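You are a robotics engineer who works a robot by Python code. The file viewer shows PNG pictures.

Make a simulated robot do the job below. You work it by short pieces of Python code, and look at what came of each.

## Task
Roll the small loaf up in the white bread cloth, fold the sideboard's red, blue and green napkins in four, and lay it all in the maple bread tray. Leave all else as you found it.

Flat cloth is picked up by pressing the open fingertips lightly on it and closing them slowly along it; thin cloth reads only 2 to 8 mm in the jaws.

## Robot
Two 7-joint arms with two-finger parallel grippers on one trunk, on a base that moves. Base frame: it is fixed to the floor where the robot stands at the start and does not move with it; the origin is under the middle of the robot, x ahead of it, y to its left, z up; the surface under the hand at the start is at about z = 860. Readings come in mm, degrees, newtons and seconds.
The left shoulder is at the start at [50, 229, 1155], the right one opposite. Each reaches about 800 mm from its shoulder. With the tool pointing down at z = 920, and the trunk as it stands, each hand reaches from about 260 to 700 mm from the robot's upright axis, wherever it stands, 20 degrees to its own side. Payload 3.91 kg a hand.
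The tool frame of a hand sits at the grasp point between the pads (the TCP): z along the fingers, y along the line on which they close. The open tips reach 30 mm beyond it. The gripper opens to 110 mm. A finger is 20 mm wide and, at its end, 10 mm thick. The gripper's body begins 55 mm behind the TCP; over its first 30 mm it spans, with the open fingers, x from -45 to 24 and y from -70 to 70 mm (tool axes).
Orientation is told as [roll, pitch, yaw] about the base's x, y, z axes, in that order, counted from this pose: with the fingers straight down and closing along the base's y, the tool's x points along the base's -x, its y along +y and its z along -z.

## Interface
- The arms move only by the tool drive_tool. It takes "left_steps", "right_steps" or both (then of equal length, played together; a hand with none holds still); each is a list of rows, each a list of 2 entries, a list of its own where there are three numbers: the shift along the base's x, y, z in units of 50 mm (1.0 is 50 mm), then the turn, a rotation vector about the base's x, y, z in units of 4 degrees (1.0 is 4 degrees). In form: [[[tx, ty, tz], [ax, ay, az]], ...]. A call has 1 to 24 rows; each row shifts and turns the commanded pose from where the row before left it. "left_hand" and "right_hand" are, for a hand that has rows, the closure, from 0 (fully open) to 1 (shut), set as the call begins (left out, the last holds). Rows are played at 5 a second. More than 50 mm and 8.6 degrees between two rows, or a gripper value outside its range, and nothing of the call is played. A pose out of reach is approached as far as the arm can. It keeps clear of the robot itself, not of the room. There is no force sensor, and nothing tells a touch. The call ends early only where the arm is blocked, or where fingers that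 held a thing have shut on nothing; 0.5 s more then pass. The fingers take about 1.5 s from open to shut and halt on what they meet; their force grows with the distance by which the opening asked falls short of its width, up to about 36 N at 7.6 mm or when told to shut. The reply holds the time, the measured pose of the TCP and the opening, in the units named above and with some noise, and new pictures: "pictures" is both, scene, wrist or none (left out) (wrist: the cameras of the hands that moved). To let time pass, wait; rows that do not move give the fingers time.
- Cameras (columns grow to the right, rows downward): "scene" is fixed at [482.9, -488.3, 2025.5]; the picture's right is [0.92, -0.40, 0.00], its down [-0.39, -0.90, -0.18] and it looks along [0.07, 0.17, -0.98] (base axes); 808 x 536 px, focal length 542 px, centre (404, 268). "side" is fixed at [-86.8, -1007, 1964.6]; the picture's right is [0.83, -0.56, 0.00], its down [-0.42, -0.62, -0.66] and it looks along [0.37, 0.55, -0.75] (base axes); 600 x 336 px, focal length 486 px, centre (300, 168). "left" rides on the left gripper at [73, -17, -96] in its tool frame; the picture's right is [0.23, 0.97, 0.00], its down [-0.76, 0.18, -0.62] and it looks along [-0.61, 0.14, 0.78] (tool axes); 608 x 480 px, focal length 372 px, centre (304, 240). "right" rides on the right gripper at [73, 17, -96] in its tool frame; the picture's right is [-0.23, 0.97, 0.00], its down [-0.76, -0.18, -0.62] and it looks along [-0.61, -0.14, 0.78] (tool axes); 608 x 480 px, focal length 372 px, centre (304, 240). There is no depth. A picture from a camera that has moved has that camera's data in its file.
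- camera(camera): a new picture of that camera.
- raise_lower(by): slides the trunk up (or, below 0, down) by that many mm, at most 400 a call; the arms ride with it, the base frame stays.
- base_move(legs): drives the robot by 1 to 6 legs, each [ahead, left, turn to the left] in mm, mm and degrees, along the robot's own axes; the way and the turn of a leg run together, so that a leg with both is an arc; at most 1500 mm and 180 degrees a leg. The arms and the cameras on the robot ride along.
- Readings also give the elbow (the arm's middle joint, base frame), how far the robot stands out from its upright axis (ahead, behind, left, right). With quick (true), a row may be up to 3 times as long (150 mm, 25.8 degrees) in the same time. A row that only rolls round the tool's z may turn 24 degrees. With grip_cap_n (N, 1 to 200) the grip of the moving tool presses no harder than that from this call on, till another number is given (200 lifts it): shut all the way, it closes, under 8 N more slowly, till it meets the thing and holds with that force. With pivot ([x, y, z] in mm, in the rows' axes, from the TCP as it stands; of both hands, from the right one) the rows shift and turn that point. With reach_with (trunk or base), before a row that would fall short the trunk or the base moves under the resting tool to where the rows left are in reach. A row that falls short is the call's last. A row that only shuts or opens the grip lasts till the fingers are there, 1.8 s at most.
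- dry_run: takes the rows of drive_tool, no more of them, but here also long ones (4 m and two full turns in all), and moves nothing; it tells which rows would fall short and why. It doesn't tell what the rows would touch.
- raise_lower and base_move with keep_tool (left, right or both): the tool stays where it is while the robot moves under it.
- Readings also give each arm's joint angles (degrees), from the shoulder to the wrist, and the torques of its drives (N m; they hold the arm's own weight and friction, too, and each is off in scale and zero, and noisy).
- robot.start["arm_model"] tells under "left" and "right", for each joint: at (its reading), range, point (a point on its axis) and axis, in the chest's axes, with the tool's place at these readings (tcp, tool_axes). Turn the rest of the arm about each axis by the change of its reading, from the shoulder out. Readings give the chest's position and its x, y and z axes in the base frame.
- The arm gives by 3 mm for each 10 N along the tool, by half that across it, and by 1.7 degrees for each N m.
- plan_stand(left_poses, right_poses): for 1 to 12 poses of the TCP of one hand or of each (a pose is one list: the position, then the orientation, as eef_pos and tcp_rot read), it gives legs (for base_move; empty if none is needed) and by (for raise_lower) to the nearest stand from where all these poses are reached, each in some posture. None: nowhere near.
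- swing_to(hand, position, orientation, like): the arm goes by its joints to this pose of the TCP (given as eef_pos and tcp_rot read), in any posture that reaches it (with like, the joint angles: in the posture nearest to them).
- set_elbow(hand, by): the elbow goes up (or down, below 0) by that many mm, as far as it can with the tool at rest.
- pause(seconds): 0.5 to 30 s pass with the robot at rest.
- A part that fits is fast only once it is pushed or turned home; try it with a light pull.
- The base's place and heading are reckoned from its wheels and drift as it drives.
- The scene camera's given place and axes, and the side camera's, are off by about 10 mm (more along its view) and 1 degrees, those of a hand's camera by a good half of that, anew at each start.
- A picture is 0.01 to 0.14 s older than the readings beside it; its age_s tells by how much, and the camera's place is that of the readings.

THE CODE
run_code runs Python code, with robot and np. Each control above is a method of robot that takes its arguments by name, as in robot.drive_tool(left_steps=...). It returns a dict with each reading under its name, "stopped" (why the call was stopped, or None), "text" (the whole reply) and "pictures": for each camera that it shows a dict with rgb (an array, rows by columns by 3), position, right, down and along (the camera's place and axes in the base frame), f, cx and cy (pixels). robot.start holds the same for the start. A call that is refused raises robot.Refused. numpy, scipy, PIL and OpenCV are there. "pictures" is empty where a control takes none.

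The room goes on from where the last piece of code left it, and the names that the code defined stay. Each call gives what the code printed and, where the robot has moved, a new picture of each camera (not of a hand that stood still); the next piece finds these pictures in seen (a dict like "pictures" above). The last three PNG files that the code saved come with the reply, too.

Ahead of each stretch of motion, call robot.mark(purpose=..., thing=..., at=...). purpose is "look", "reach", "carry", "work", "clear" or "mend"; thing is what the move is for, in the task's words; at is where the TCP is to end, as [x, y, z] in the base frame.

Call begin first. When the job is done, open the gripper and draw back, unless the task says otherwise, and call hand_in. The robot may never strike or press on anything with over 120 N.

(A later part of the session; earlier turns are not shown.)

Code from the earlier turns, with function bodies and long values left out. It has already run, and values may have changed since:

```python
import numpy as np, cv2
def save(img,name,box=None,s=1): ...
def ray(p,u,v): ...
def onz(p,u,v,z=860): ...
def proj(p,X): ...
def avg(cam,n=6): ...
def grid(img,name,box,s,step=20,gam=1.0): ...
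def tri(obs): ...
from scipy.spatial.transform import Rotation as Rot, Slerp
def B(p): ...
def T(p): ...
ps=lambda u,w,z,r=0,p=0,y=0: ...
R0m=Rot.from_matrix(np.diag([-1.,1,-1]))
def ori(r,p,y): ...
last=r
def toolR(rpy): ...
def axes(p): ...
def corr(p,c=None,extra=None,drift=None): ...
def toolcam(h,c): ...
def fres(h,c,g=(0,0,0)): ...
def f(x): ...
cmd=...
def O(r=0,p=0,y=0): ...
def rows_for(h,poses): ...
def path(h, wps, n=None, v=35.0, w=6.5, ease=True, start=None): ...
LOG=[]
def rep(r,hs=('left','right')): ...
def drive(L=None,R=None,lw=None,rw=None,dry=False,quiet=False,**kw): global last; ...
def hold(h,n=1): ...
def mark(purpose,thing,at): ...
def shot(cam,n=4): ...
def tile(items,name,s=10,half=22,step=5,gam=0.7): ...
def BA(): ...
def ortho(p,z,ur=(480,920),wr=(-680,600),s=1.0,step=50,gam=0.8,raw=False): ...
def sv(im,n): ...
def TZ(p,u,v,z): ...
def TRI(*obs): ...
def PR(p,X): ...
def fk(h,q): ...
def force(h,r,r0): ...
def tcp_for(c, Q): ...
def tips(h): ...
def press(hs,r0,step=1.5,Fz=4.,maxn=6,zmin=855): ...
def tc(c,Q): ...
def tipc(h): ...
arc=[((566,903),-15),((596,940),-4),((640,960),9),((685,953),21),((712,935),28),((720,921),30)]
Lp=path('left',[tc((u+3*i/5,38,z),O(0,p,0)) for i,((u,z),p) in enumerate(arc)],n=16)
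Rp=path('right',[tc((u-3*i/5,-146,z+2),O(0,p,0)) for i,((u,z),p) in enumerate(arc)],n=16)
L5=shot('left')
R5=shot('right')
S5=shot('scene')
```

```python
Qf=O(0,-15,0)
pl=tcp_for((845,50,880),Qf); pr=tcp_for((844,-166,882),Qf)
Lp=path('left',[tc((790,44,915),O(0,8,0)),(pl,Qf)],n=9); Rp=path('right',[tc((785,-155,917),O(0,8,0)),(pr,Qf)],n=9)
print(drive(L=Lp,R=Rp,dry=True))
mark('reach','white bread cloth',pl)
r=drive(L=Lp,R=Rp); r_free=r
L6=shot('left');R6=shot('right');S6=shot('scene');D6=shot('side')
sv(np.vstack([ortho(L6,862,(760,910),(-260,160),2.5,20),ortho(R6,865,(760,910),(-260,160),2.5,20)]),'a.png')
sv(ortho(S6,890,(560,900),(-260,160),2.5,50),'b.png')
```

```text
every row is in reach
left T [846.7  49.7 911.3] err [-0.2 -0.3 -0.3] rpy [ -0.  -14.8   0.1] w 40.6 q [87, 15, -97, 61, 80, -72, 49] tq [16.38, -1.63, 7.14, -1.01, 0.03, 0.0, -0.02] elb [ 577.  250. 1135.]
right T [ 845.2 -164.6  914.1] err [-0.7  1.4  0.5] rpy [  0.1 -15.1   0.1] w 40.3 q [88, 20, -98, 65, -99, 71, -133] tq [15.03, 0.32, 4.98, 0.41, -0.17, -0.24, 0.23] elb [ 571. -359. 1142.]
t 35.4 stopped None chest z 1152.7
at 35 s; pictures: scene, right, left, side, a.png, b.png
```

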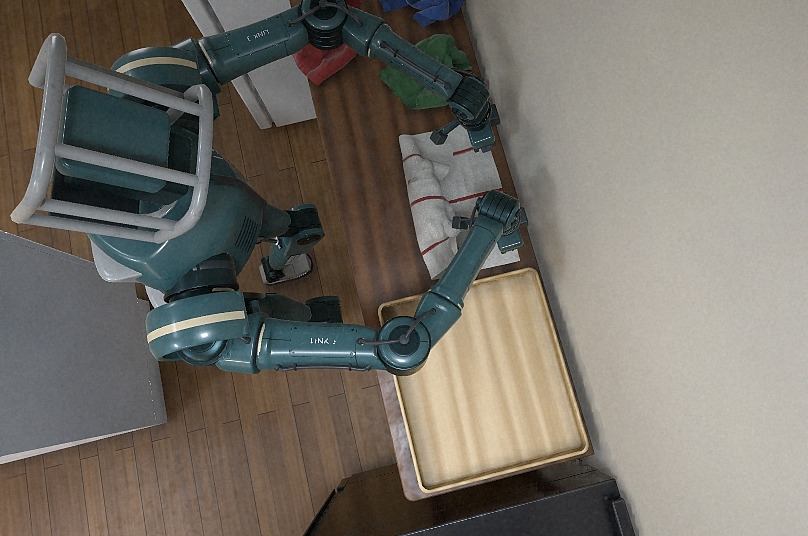

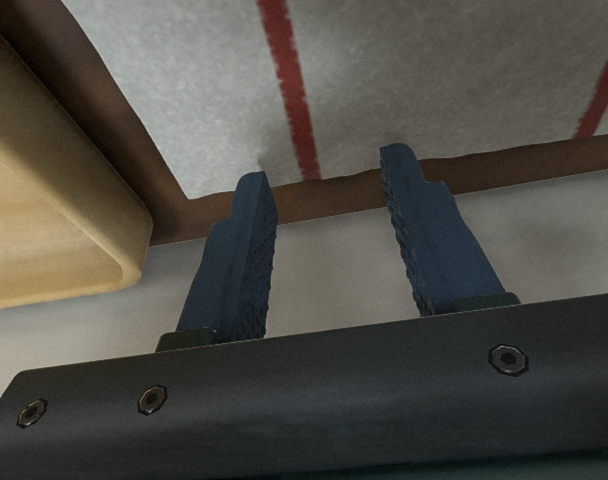

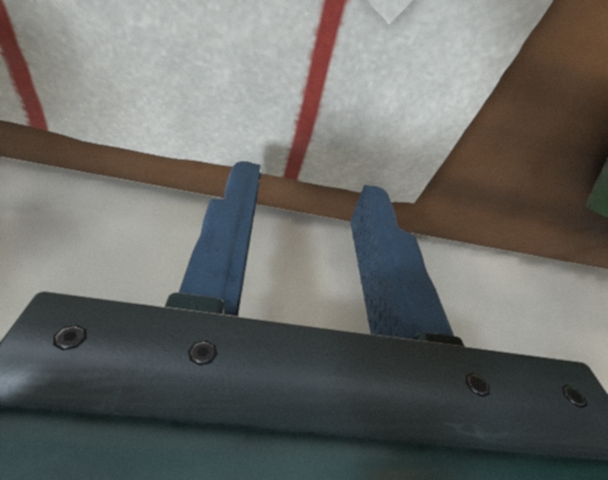

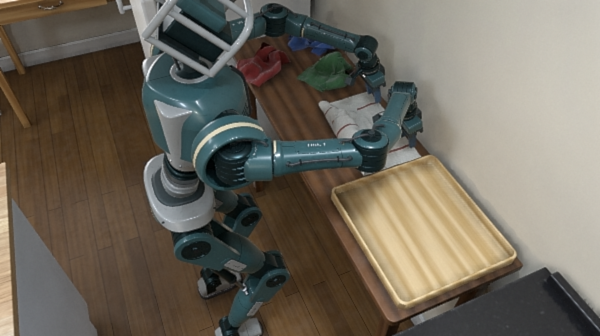

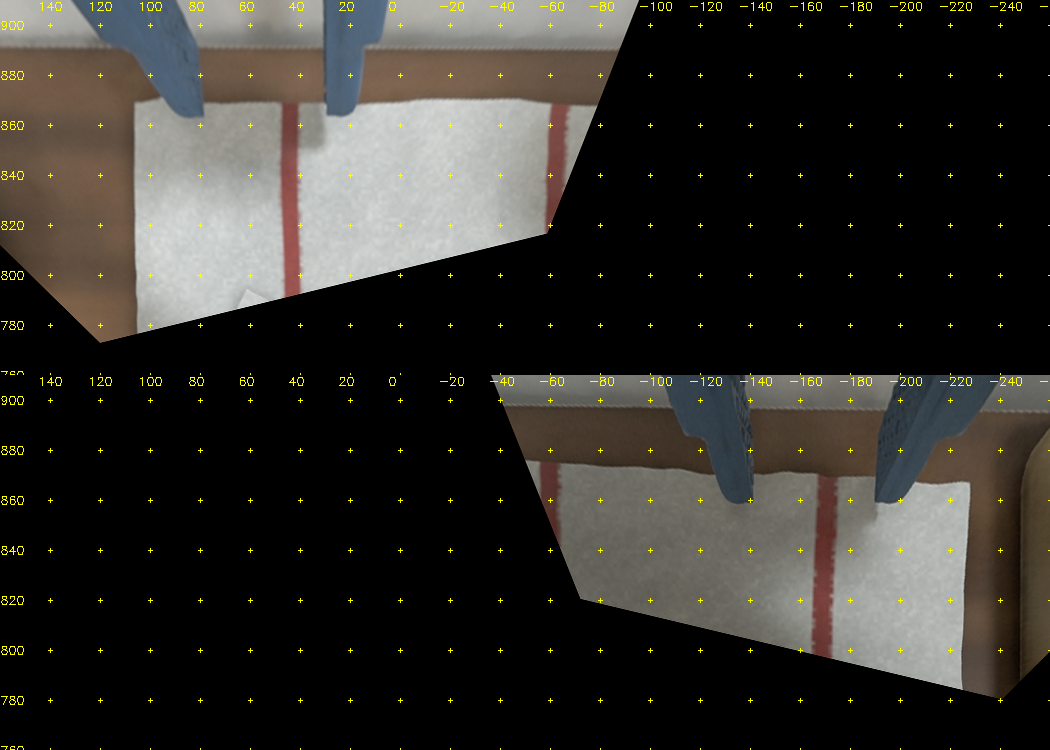

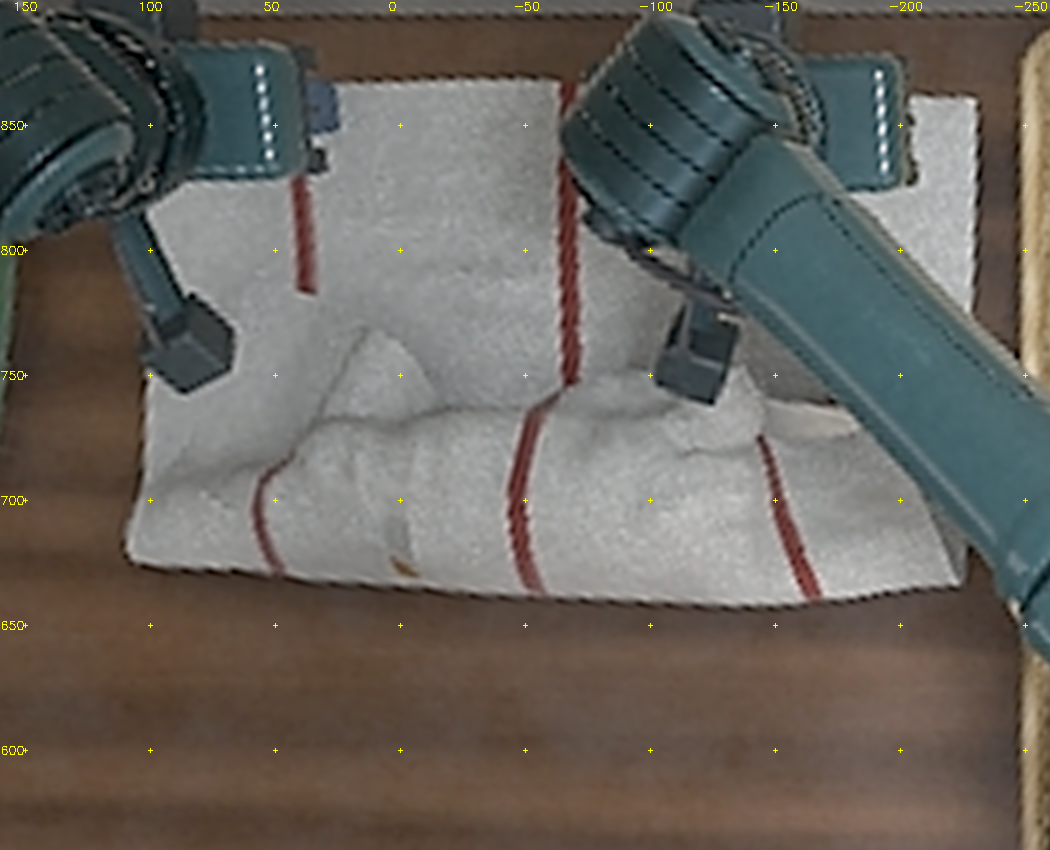

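```python
pl=tcp_for((846,44,865),Qf); pr=tcp_for((847,-168,868),Qf)
mark('reach','white bread cloth',pl)
r0=drive(L=path('left',[(pl,Qf)],n=2),R=path('right',[(pr,Qf)],n=2))
print(force('left',r0,r_free).round(1),force('right',r0,r_free).round(1))
def press(hs,r0,step=2.5,e_ok=1.3,maxn=5,zmin=853):
    done={h:False for h in hs}; base={h:0. for h in hs}
    for i in range(maxn):
        a={('L' if h=='left' else 'R'):[(cmd[h][0]-[0,0,0 if done[h] else step],cmd[h][1])] for h in hs}
        r=drive(**a,quiet=True)
        for h in hs:
            F=force(h,r,r0); e=T(r[h+'_eef_pos'])-cmd[h][0]
            print(h,'tip z',tips(h)[2].round(1),'F',F.round(1),'err',e.round(1))
            if (e[2]>e_ok and F[2]>2) or F[2]>6 or e[2]>2.5 or tips(h)[2]<=zmin: done[h]=True
        if all(done.values()): break
    return r
r=press(['left','right'],r0)
```

```text
left T [848.3  44.2 895.7] err [ 0.4  0.2 -0.9] rpy [ -0.  -14.8   0.1] w 40.6 q [86, 14, -97, 59, 79, -71, 48] tq [15.9, -1.34, 6.6, -0.88, -0.13, 0.18, -0.02] elb [ 579.  242. 1126.]
right T [ 847.9 -167.8  900.2] err [-1.   0.2  0.6] rpy [  0.1 -15.    0.1] w 40.3 q [87, 20, -99, 64, -99, 69, -134] tq [15.07, 0.46, 5.18, 0.22, -0.04, -0.18, 0.15] elb [ 571. -358. 1135.]
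t 36.1 stopped None chest z 1152.7
[-0.4 -0.2  1.2] [-0.   0.2 -0.2]
left tip z 862.5 F [-0.2  0.2  0.4] err [ 0.2 -0.1 -0.4]
right tip z 865.5 F [-0.8 -0.8  0.8] err [-0.5  1.   0.8]
left tip z 860.0 F [0.1 0.4 0.4] err [ 0.2 -0.1  0.1]
right tip z 863.0 F [-2.  -1.4  4.6] err [-0.3  1.1  2.1]
left tip z 857.5 F [-0.4  0.4  0.9] err [-0.1 -0.   0.8]
right tip z 863.0 F [ 0.4 -0.5  2.4] err [-0.4  1.1  2.1]
left tip z 855.0 F [-0.4  0.5  2.5] err [-0.3  0.1  1.5]
right tip z 863.0 F [-0.6 -0.8  2.9] err [-0.5  1.1  2.2]
at 38 s; pictures: scene, right, left, side
```

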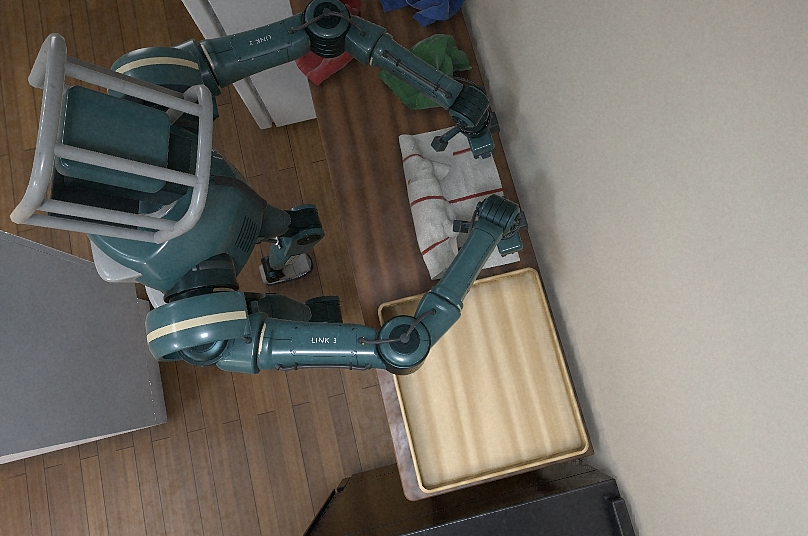

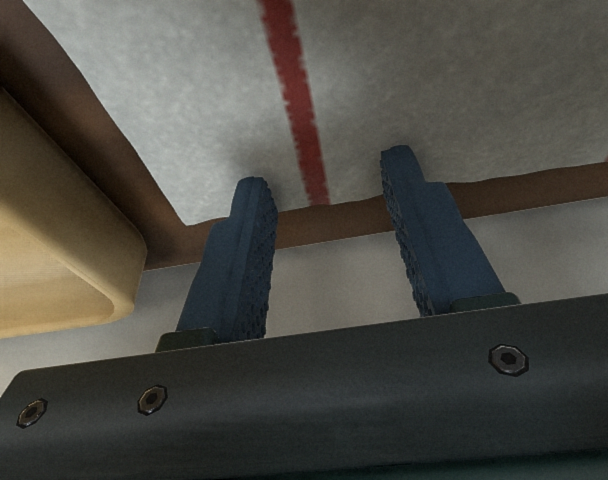

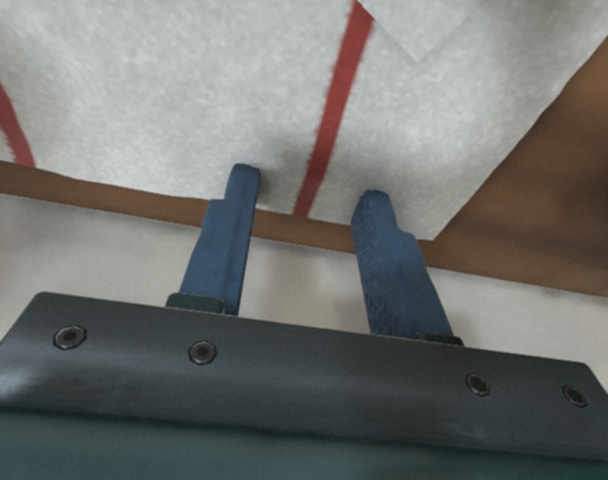

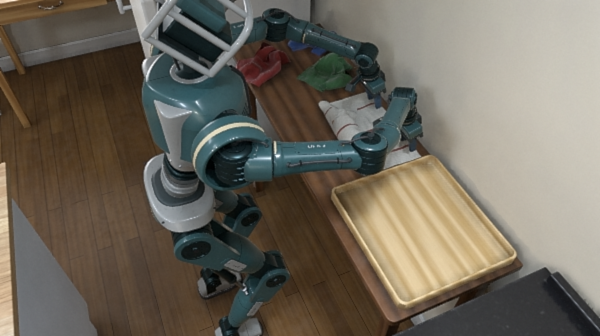

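```python
n=11
Lp=path('left',[(cmd['left'][0]+[0,-15,-0.8],None)],n=n,ease=False); Rp=path('right',[(cmd['right'][0]+[0,15,-0.8],None)],n=n,ease=False)
mark('reach','white bread cloth',Lp[-1][0])
r=drive(L=Lp,R=Rp,lw=0,rw=0,grip_cap_n=7.5)
print(tipc('left'),tipc('right'))
```

```text
left T [848.1  28.4 889.5] err [ 0.2 -0.6  3.7] rpy [ -0.  -15.3   0. ] w 3.4 q [84, 11, -96, 57, 78, -70, 49] tq [12.31, -0.96, 5.03, -0.7, 0.11, -0.03, 0.0] elb [ 580.  229. 1121.]
right T [ 847.2 -152.8  896.8] err [-1.7  0.2  3. ] rpy [  0.  -15.2   0. ] w 2.4 q [87, 18, -99, 62, -100, 69, -132] tq [13.03, 0.03, 3.65, 1.02, 0.18, -0.21, 0.24] elb [ 575. -345. 1132.]
t 41.0 stopped None chest z 1153.0
[855.65925826  29.         856.78819045] [ 856.65925826 -153.          864.78819045]
at 41 s; pictures: scene, right, left, side
```

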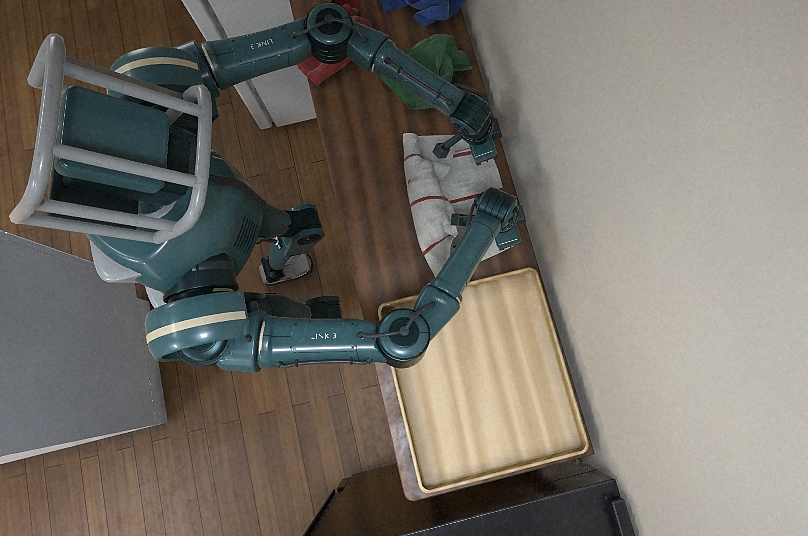

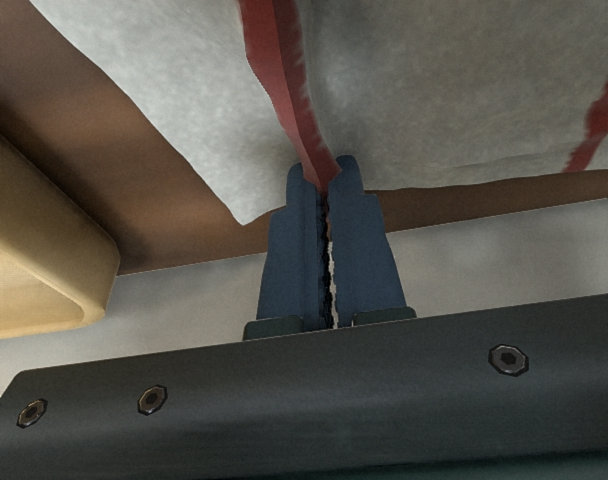

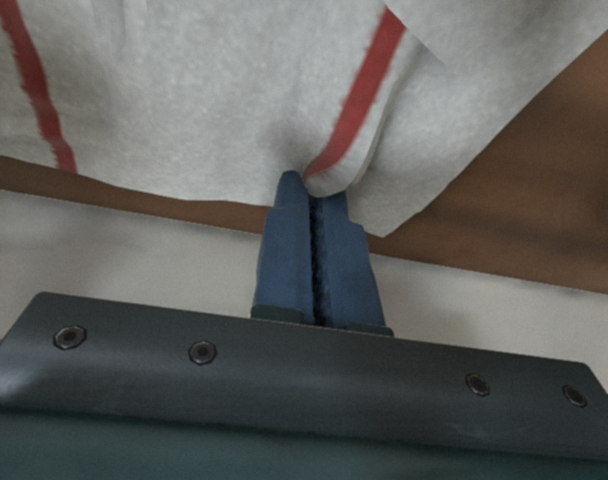

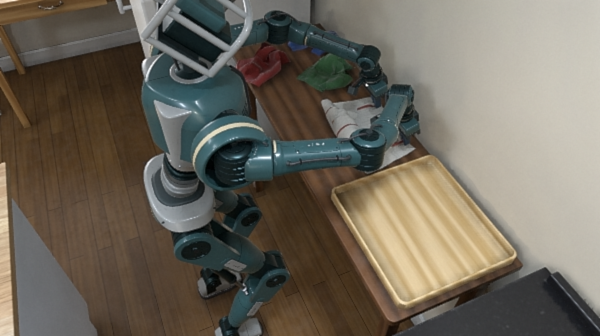

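```python
arc=[((846,905),-18),((815,952),-25),((765,982),-32),((710,982),-39),((668,958),-45),((648,928),-48),((644,914),-48)]
Lp=path('left',[tc((u+3*i/6,30,z-3),O(0,p,0)) for i,((u,z),p) in enumerate(arc)],n=19)
Rp=path('right',[tc((u-3*i/6,-153,z+2),O(0,p,0)) for i,((u,z),p) in enumerate(arc)],n=19)
t=drive(L=Lp,R=Rp,dry=True);print(t)
if t.startswith('every'):
    mark('work','white bread cloth',Lp[-1][0])
    r=drive(L=Lp,R=Rp,grip_cap_n=15)
    S7=shot('scene'); sv(ortho(S7,890,(520,900),(-260,160),2.5,50),'a.png')
```

```text
every row is in reach
left T [624.5  29.9 930.9] err [-0.2 -0.1 -0.2] rpy [ -0.3 -47.9   0.2] w 2.2 q [90, 26, -112, 133, 29, -93, 115] tq [9.95, -1.25, 6.2, 0.15, -0.55, -0.58, 0.06] elb [ 560.  308. 1147.]
right T [ 617.4 -152.7  936.4] err [-1.3  0.3  0.3] rpy [  0.3 -47.8  -0.3] w 2.4 q [91, 35, -114, 139, -154, 91, -67] tq [9.17, 0.95, 4.05, 2.28, -0.36, 0.41, 0.11] elb [ 538. -434. 1152.]
t 45.3 stopped None chest z 1157.0
at 45 s; pictures: scene, right, left, side, a.png
```

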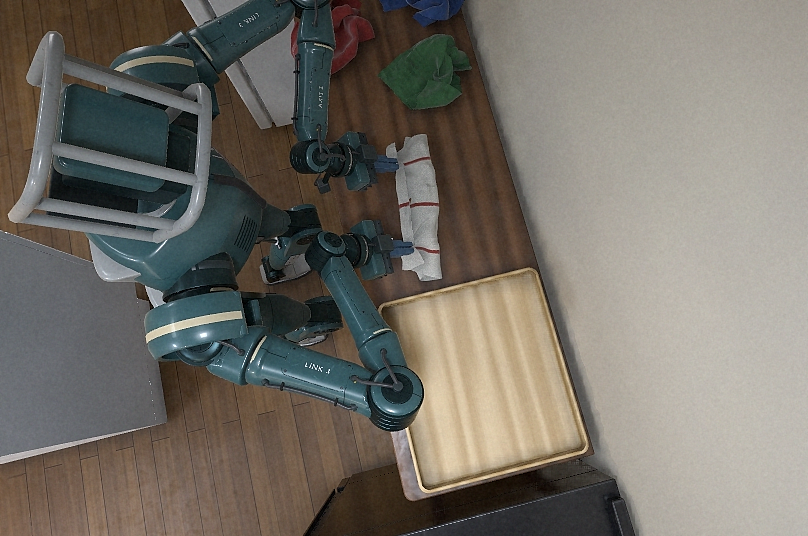

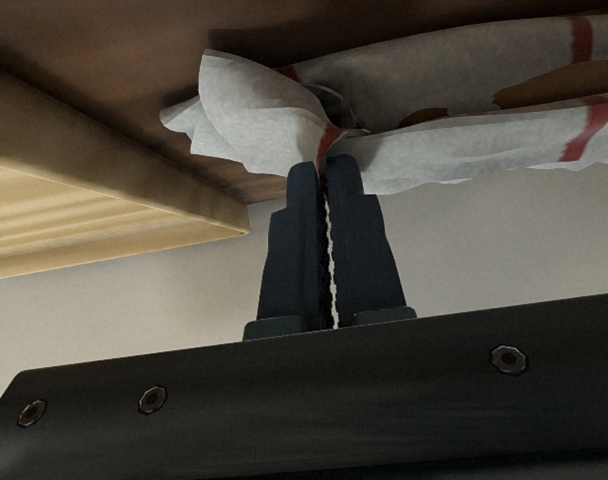

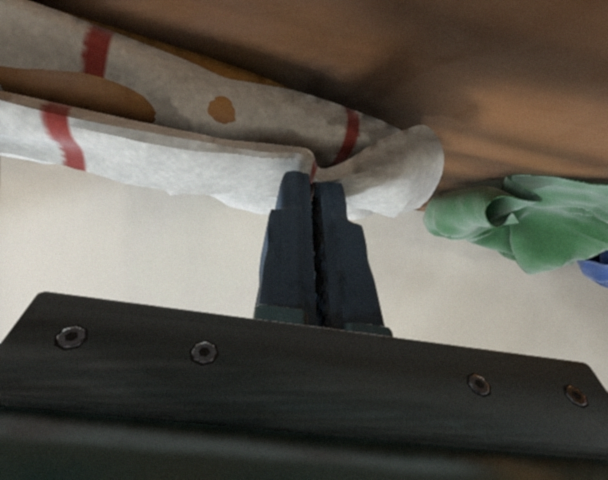

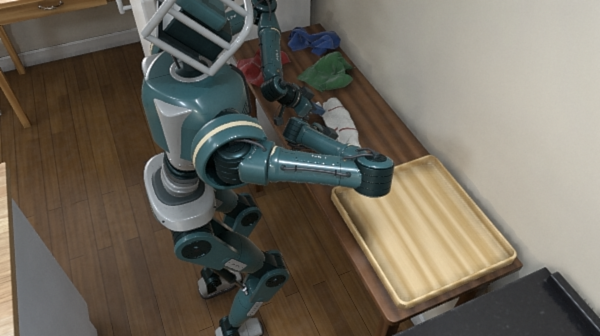

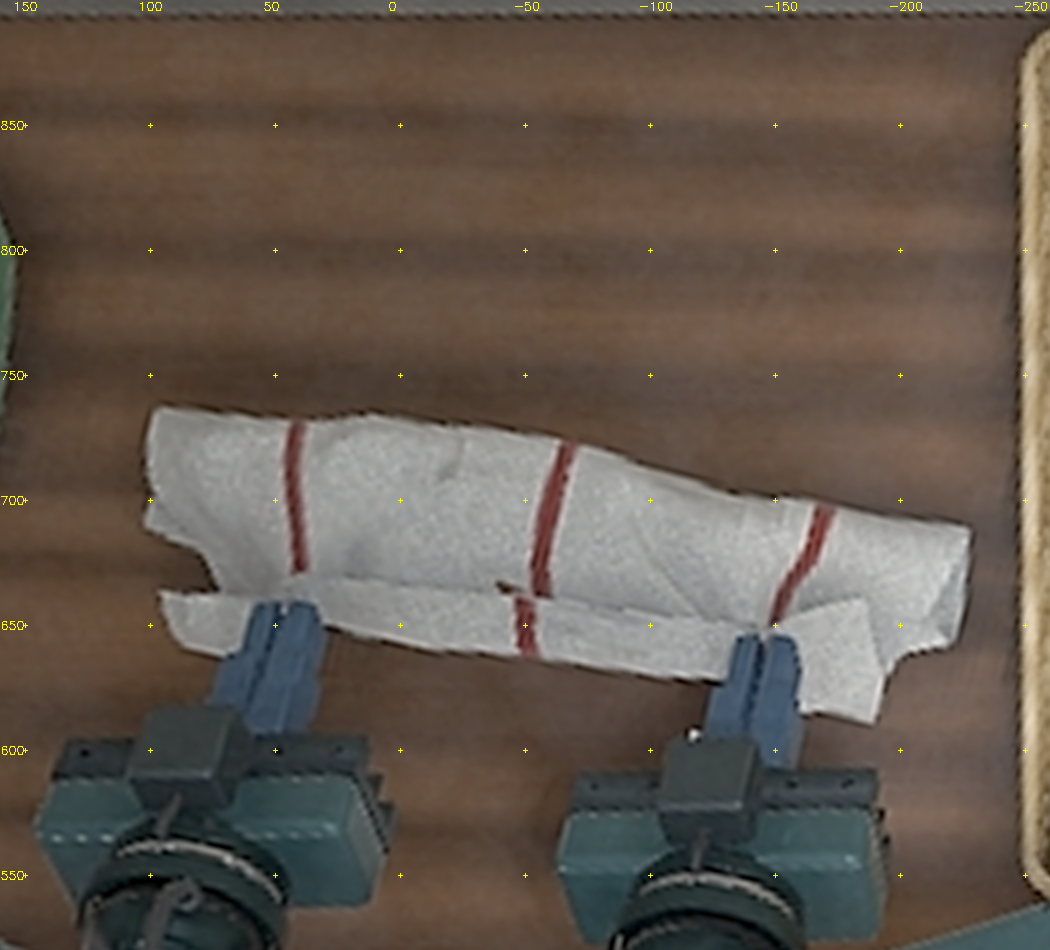

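```python
cl=tipc('left');cr=tipc('right')
Lp=hold('left',2)+path('left',[tc(cl+[-16,0,-6],O(0,-42,0)),tc(cl+[-42,0,-8],O(0,-32,0))],n=5)
Rp=hold('right',2)+path('right',[tc(cr+[-16,0,-6],O(0,-42,0)),tc(cr+[-42,0,-8],O(0,-32,0))],n=5)
t=drive(L=Lp,R=Rp,dry=True);print(t)
if t.startswith('every'):
    mark('clear','white bread cloth',Lp[-1][0])
    r=drive(L=Lp,R=Rp,lw=45,rw=45)
    S7=shot('scene'); sv(ortho(S7,890,(520,900),(-260,160),2.5,50),'a.png')
```

```text
every row is in reach
left T [589.8  30.5 928.6] err [0.7 0.5 0.2] rpy [ -0.2 -32.1   0.1] w 44.4 q [91, 28, -106, 134, 49, -89, 110] tq [9.98, -0.75, 6.18, 0.35, -0.48, -0.24, 0.05] elb [ 556.  317. 1153.]
right T [ 582.2 -152.5  933.3] err [-0.9  0.5 -0.1] rpy [ -0.1 -31.9  -0. ] w 44.4 q [93, 37, -108, 140, -132, 87, -72] tq [8.63, 0.01, 4.38, 1.89, -0.49, 0.08, 0.12] elb [ 533. -441. 1161.]
t 48.0 stopped None chest z 1154.3
at 48 s; pictures: scene, right, left, side, a.png
```

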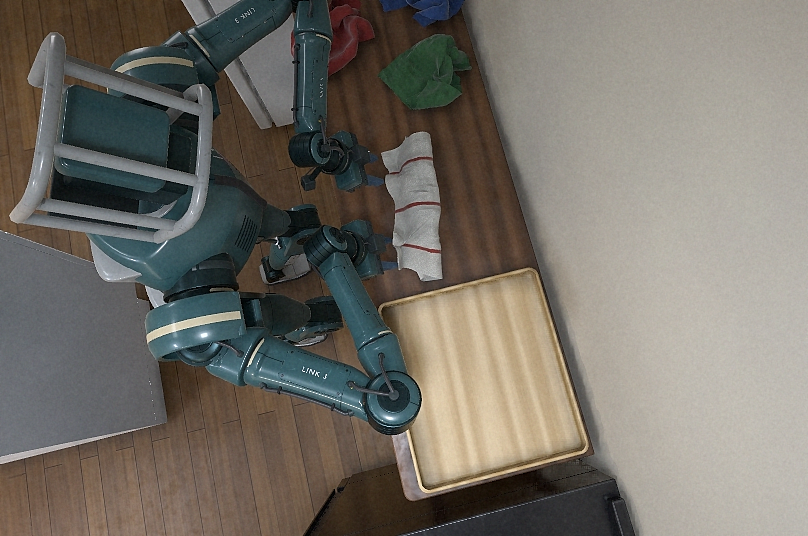

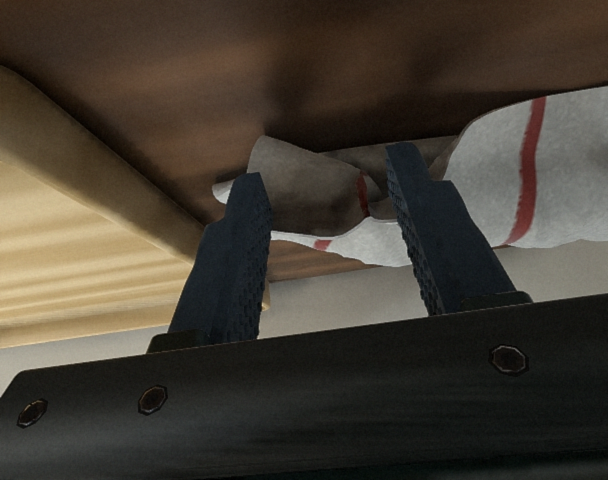

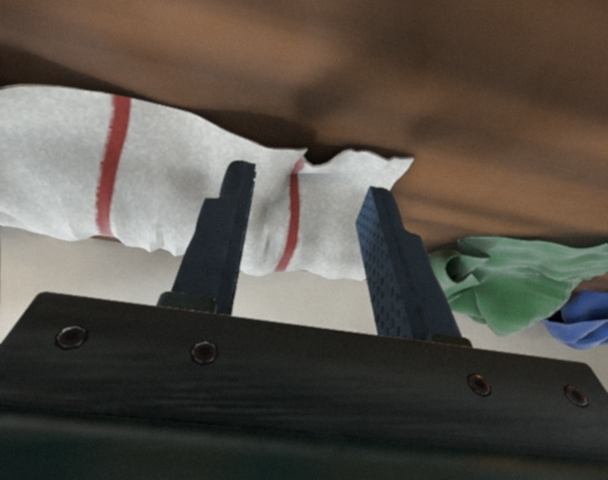

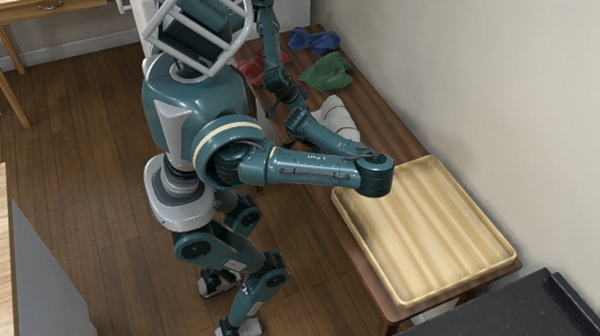

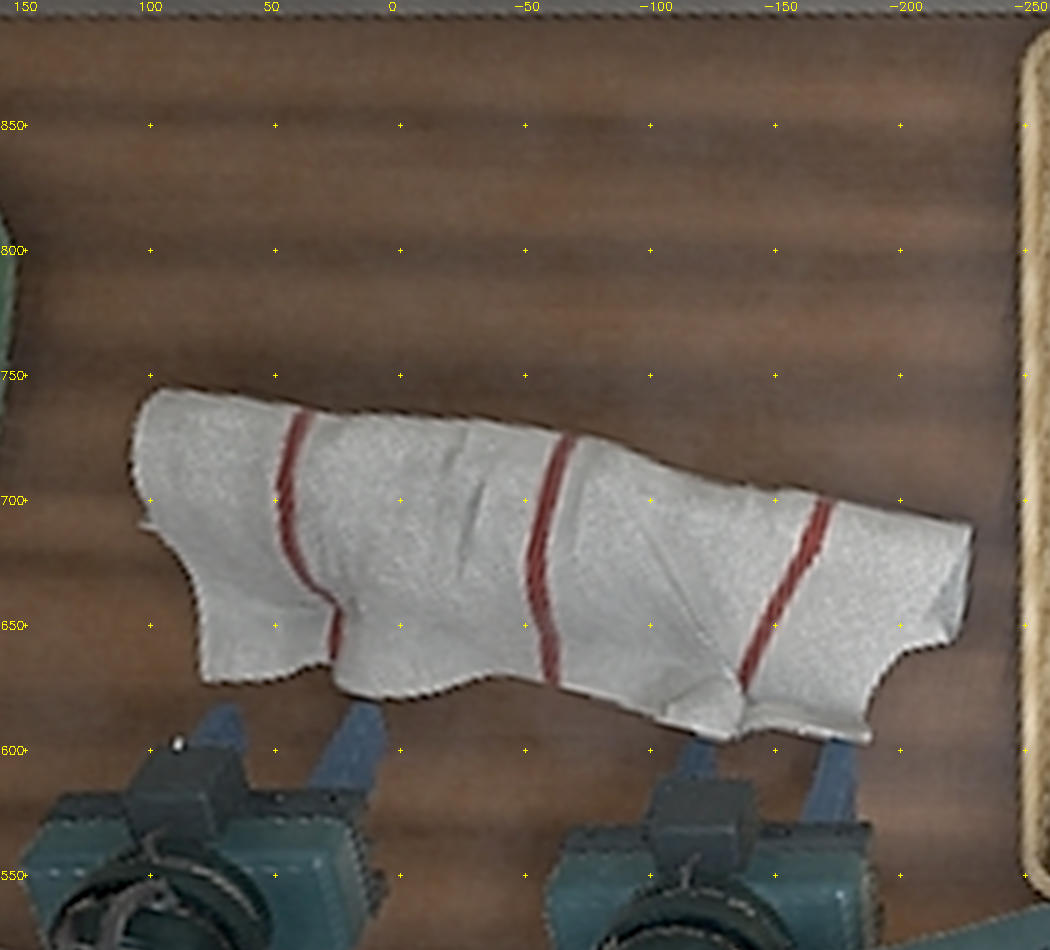

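```python
cl=tipc('left');cr=tipc('right')
Rp=path('right',[tc(cr+[-28,0,0],O(0,-22,-3)),tc(cr+[-20,10,50],O(0,-12,-20)),((640,-85,990),O(0,-3,-65)),((683,-52,975),O(0,0,-98))],v=35,w=7.5)
Lp=path('left',[tc(cl+[-22,8,3],O(0,-25,0)),((590,130,1010),O(0,-10,0)),((715,235,1030),O(0,0,0))],n=len(Rp))
t=drive(L=Lp,R=Rp,dry=True);print(len(Rp),t)
if t.startswith('every'):
    mark('reach','small loaf in the white bread cloth',Rp[-1][0])
    drive(L=Lp[:6],R=Rp[:6],quiet=True)
    r=drive(L=Lp[6:],R=Rp[6:],rw=110,lw=60)
    L8=shot('left');R8=shot('right');S8=shot('scene');D8=shot('side')
    sv(np.vstack([ortho(R8,890,(580,780),(-260,160),2.5,20),ortho(S8,890,(580,780),(-260,160),2.5,20)]),'a.png')
    grid(L8['rgb'],'b.png',(0,0,608,400),2.5,20)
```

```text
19 every row is in reach
left T [ 714.8  235.4 1029.9] err [-0.2  0.4 -0.1] rpy [-0.1  0.  -0.2] w 59.5 q [100, 52, -92, 93, 96, -95, 41] tq [12.14, -2.62, 7.66, -1.63, 0.0, 0.04, 0.0] elb [ 478.  419. 1190.]
right T [681.1 -51.8 974.6] err [-1.9  0.2 -0.4] rpy [ -0.2   0.2 -97.9] w 109.9 q [93, 16, -92, 89, -87, 89, -9] tq [13.09, 0.7, 5.83, 0.67, 0.03, -0.01, 0.15] elb [ 578. -335. 1169.]
t 52.8 stopped None chest z 1155.5
at 53 s; pictures: scene, right, left, side, a.png, b.png
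```

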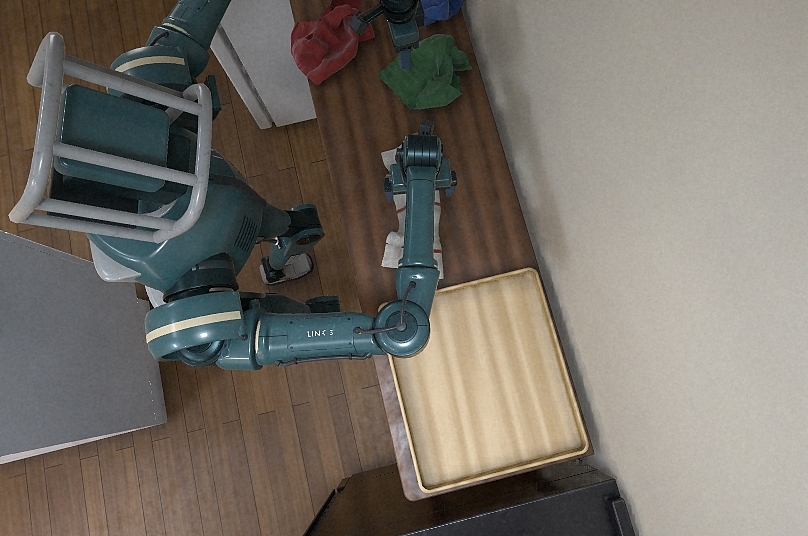

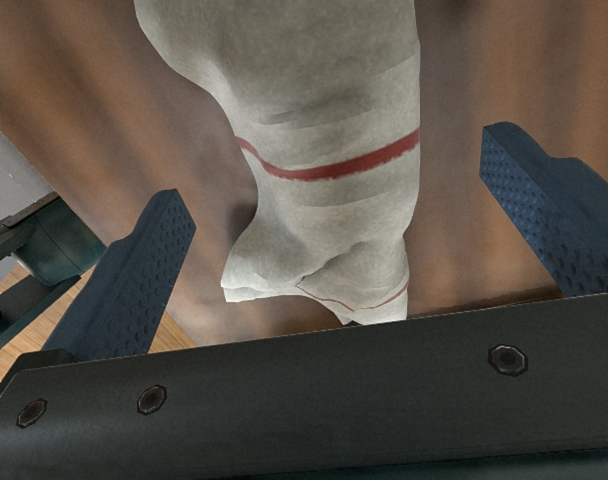

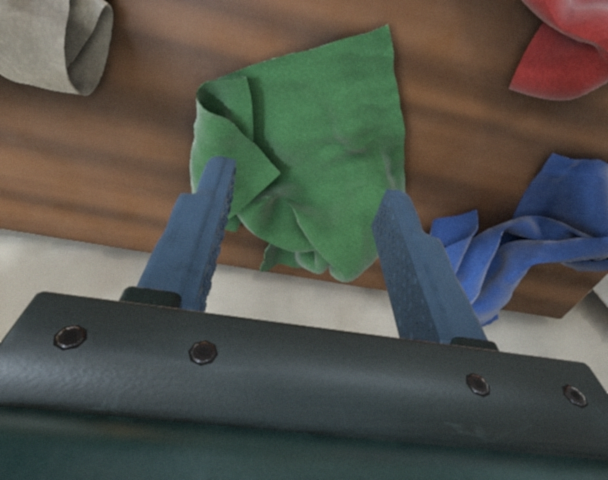

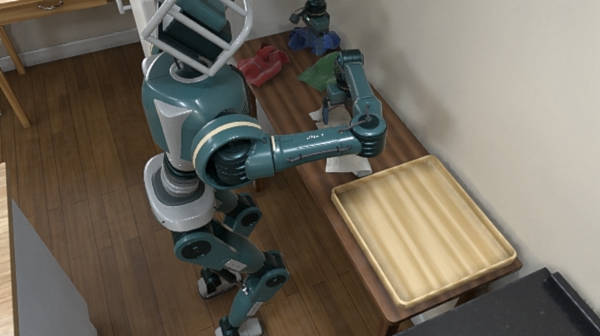

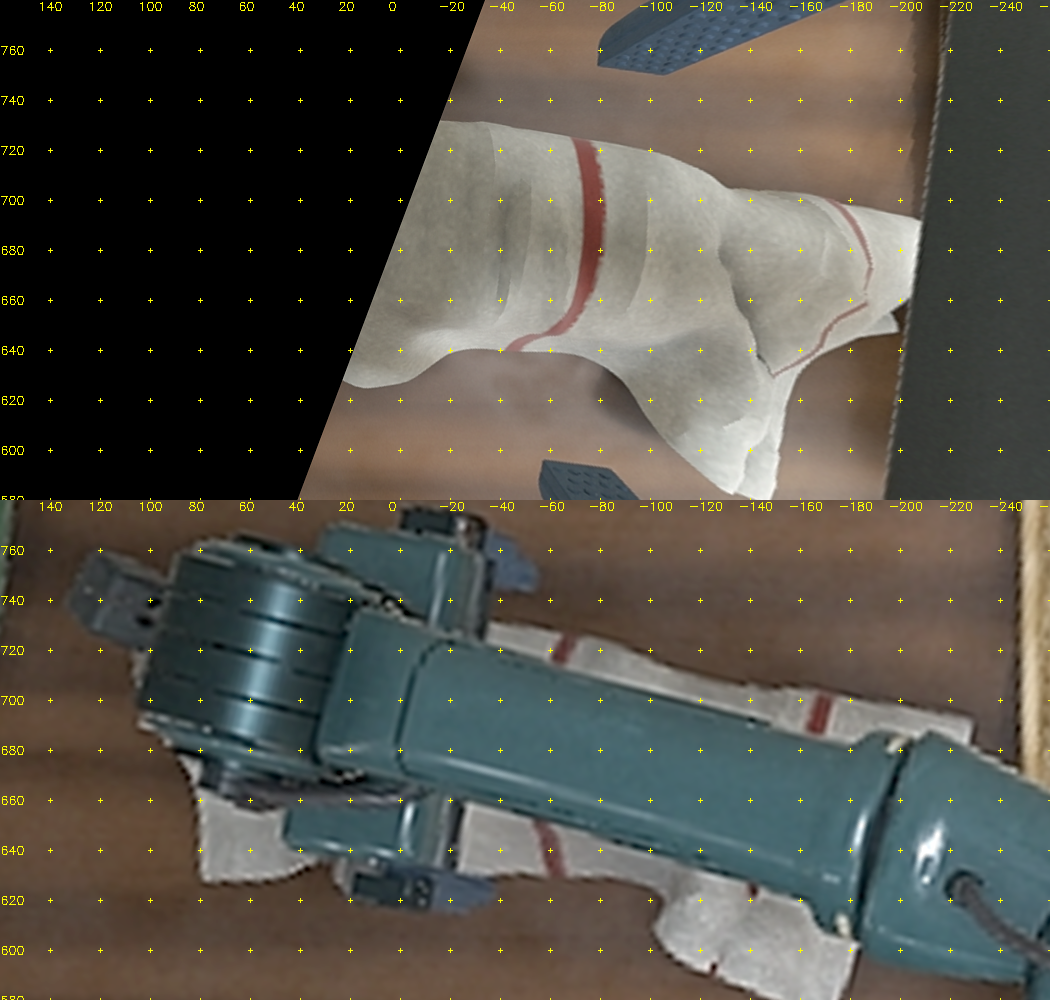

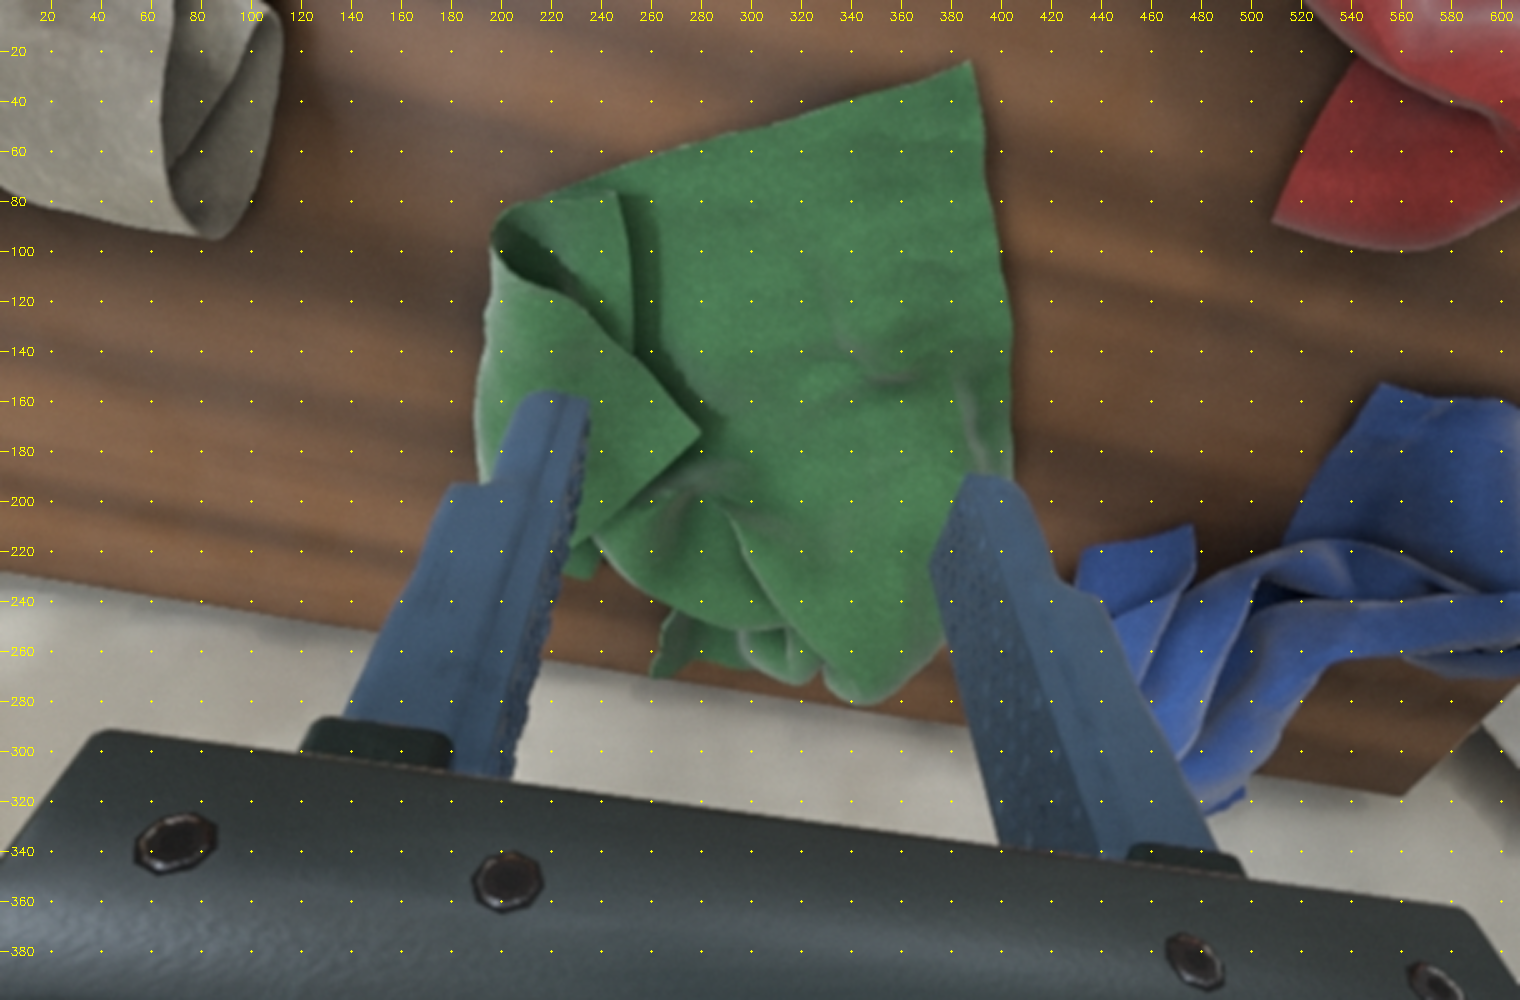

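```python
mark('reach','small loaf in the white bread cloth',[688,-48,902])
r=drive(R=path('right',[((685,-48,940),None),((685,-48,903),None)],n=4),quiet=True)
r=drive(R=path('right',[((692,-49,902),None)],n=6,ease=False)+[(np.array([692,-49,902.]),cmd['right'][1])]*6,rw=0,grip_cap_n=4)
```

```text
right T [691.8 -49.5 902.9] err [-0.2 -0.5  0.9] rpy [  0.    0.1 -98. ] w 70.6 q [86, 14, -96, 85, -93, 83, -10] tq [12.77, -0.51, 5.95, 0.78, 0.05, 0.08, 0.15] elb [ 578. -325. 1132.]
t 57.4 stopped None chest z 1155.5
at 57 s; pictures: scene, right, side
```

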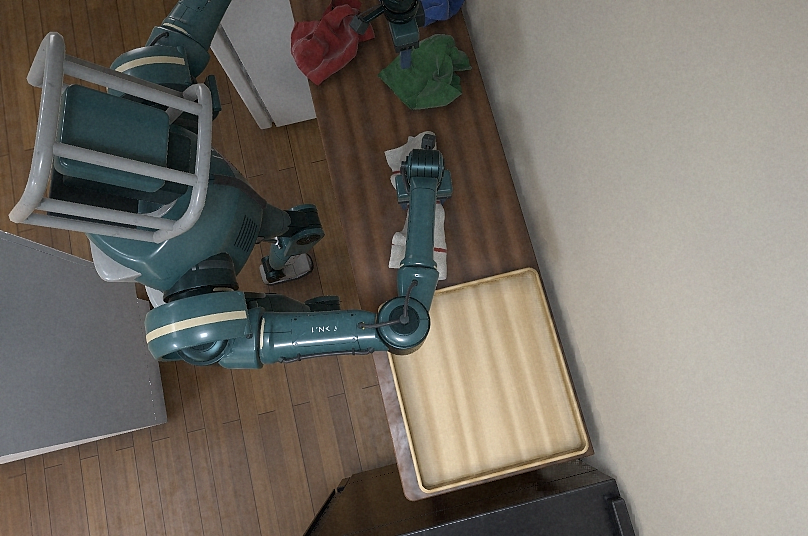

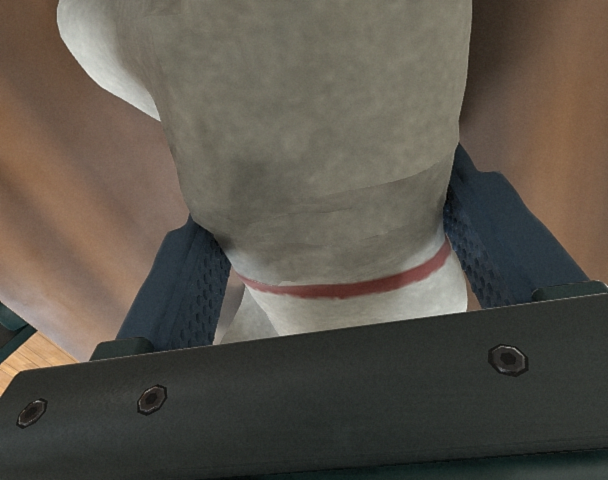

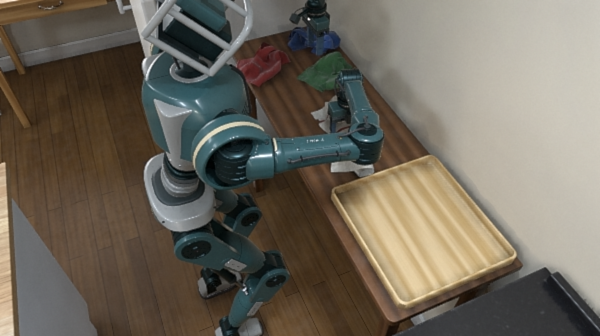

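```python
Rp=hold('right',2)+path('right',[((692,-52,940),O(0,0,-95)),((696,-85,950),O(0,0,-45)),((700,-125,930),O(0,0,-3)),((700,-150,908),O(0,0,0)),((700,-172,903),O(0,0,0))],v=28,w=7)
t=drive(R=Rp,dry=True);print(len(Rp),t)
mark('carry','small loaf in the white bread cloth',Rp[-1][0])
r=drive(R=Rp)
```

```text
23 every row is in reach
right T [ 699.1 -172.4  904.1] err [-0.9 -0.4  1.1] rpy [ 0.1  0.1 -0.1] w 70.1 q [86, 34, -95, 95, -94, 83, -118] tq [12.81, 0.04, 5.5, 0.75, 0.07, 0.15, 0.21] elb [ 542. -425. 1134.]
t 62.6 stopped None chest z 1155.5
at 63 s; pictures: scene, right, side
```

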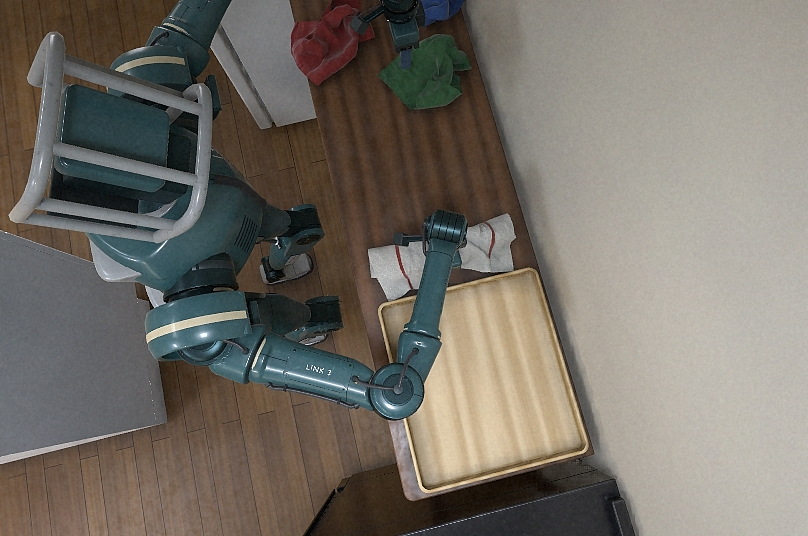

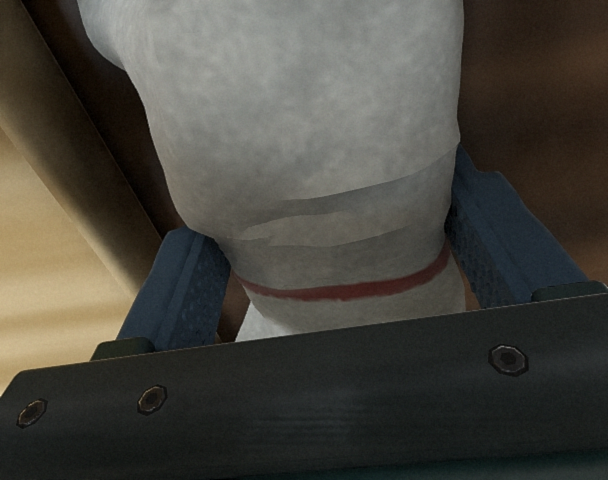

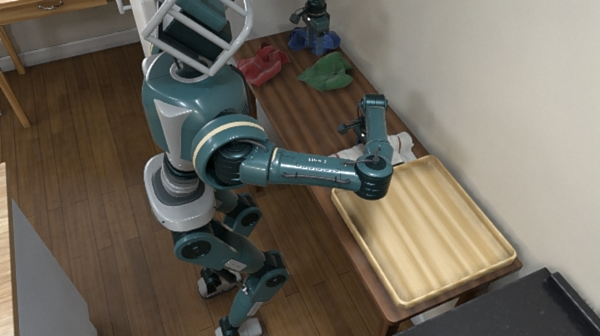

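```python
mark('clear','small loaf in the white bread cloth',[670,-110,1000])
r=drive(R=hold('right',2)+path('right',[((700,-170,955),None),((660,-90,1005),O(0,0,-35))],n=8),rw=92)
S9=shot('scene');D9=shot('side');R9=shot('right')
sv(ortho(S9,880,(480,920),(-300,520),1.8,50),'a.png')
def robot_T():
    x,y,hd=last['robot x, y, heading']; c=T(last['chest position']); ax=last['chest axes']
    return c[:2],np.degrees(np.arctan2(-ax[0][1] if False else ax[1][0],ax[0][0]))
print(T(last['chest position']),last['chest axes'],last['robot x, y, heading'])
def vdry(h,wps,stand):
    c0=T(last['chest position']); c0[2]=0
    Q=Rot.from_euler('z',-stand[2],degrees=True)
    W=[(Q.apply(np.array(p,float)-[stand[0],stand[1],0])+c0,Q*R_) for p,R_ in wps]
    return drive(**{('L' if h=='left' else 'R'):W},dry=True)
for stand in [(222,50,0),(235,90,0),(235,60,10),(235,40,15),(235,80,12)]:
    print(stand,'R1',vdry('right',[((560,200,980),O(0,0,-110)),((535,305,895),O(0,0,-158))],stand)[:150])
    print(stand,'gB',vdry('right',[((700,150,980),O(0,0,-60)),((775,230,920),O(0,0,-90))],stand)[:150])
    print(stand,'lay',vdry('right',[((700,-100,1150),O(0,0,-90)),((820,-100,1020),O(0,0,-90)),((500,-100,1100),O(0,0,-90))],stand)[:150],vdry('left',[((700,120,1150),O(0,0,-90)),((820,120,1020),O(0,0,-90)),((500,120,1100),O(0,0,-90))],stand)[:150])
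```

```text
right T [ 659.5  -91.  1005.6] err [-0.5 -1.   0.6] rpy [ -0.2  -0.1 -35. ] w 92.2 q [96, 23, -90, 99, -84, 92, -70] tq [11.9, 0.66, 5.7, 0.42, 0.06, -0.07, 0.12] elb [ 565. -376. 1187.]
t 65.7 stopped None chest z 1156.5
[ 223.50533038  -41.51948089 1156.5       ] [[0.9849, -0.1734, 0.0], [0.1734, 0.9849, 0.0001], [0.0, -0.0001, 1.0]] [213.2, -76.5, -10.2]
(222, 50, 0) R1 right hand would fall short: row 2 (row 2: joint 2 at its end (1 is at the shoulder); short by 53.0 mm and 18.0 degrees; no clear posture reaches the 
(222, 50, 0) gB right hand would fall short: row 2 (row 2: joint 2 at its end (1 is at the shoulder); short by 55.0 mm and 14.0 degrees; no clear posture reaches the 
(222, 50, 0) lay every row is in reach every row is in reach
(235, 90, 0) R1 every row is in reach
(235, 90, 0) gB right hand would fall short: row 2 (row 2: joint 2 at its end (1 is at the shoulder); short by 12.0 mm and 3.0 degrees; no clear posture reaches the l
(235, 90, 0) lay every row is in reach every row is in reach
(235, 60, 10) R1 every row is in reach
(235, 60, 10) gB every row is in reach
(235, 60, 10) lay every row is in reach left hand would fall short: row 1, 2, 3 (row 1: the arm would meet the other arm; short by 46.0 mm and 14.0 degrees; another posture of the arm reache
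(235, 40, 15) R1 every row is in reach
(235, 40, 15) gB every row is in reach
(235, 40, 15) lay right hand would fall short: row 3 (row 3: joint 4 at its end (1 is at the shoulder); short by 13.0 mm and 0.0 degrees; the last pose is in reach with left hand would fall short: row 1, 2, 3 (row 1: the arm would meet the other arm; short by 66.0 mm and 20.0 degrees; another posture of the arm reache
(235, 80, 12) R1 every row is in reach
(235, 80, 12) gB every row is in reach
(235, 80, 12) lay right hand would fall short: row 3 (row 3: joint 4 at its end (1 is at the shoulder); short by 13.0 mm and 0.0 degrees; the last pose is in reach with left hand would fall short: row 1, 2, 3 (row 1: the arm would meet the other arm; short by 82.0 mm and 23.0 degrees; another posture of the arm reache
at 66 s; pictures: scene, right, side, a.png
```

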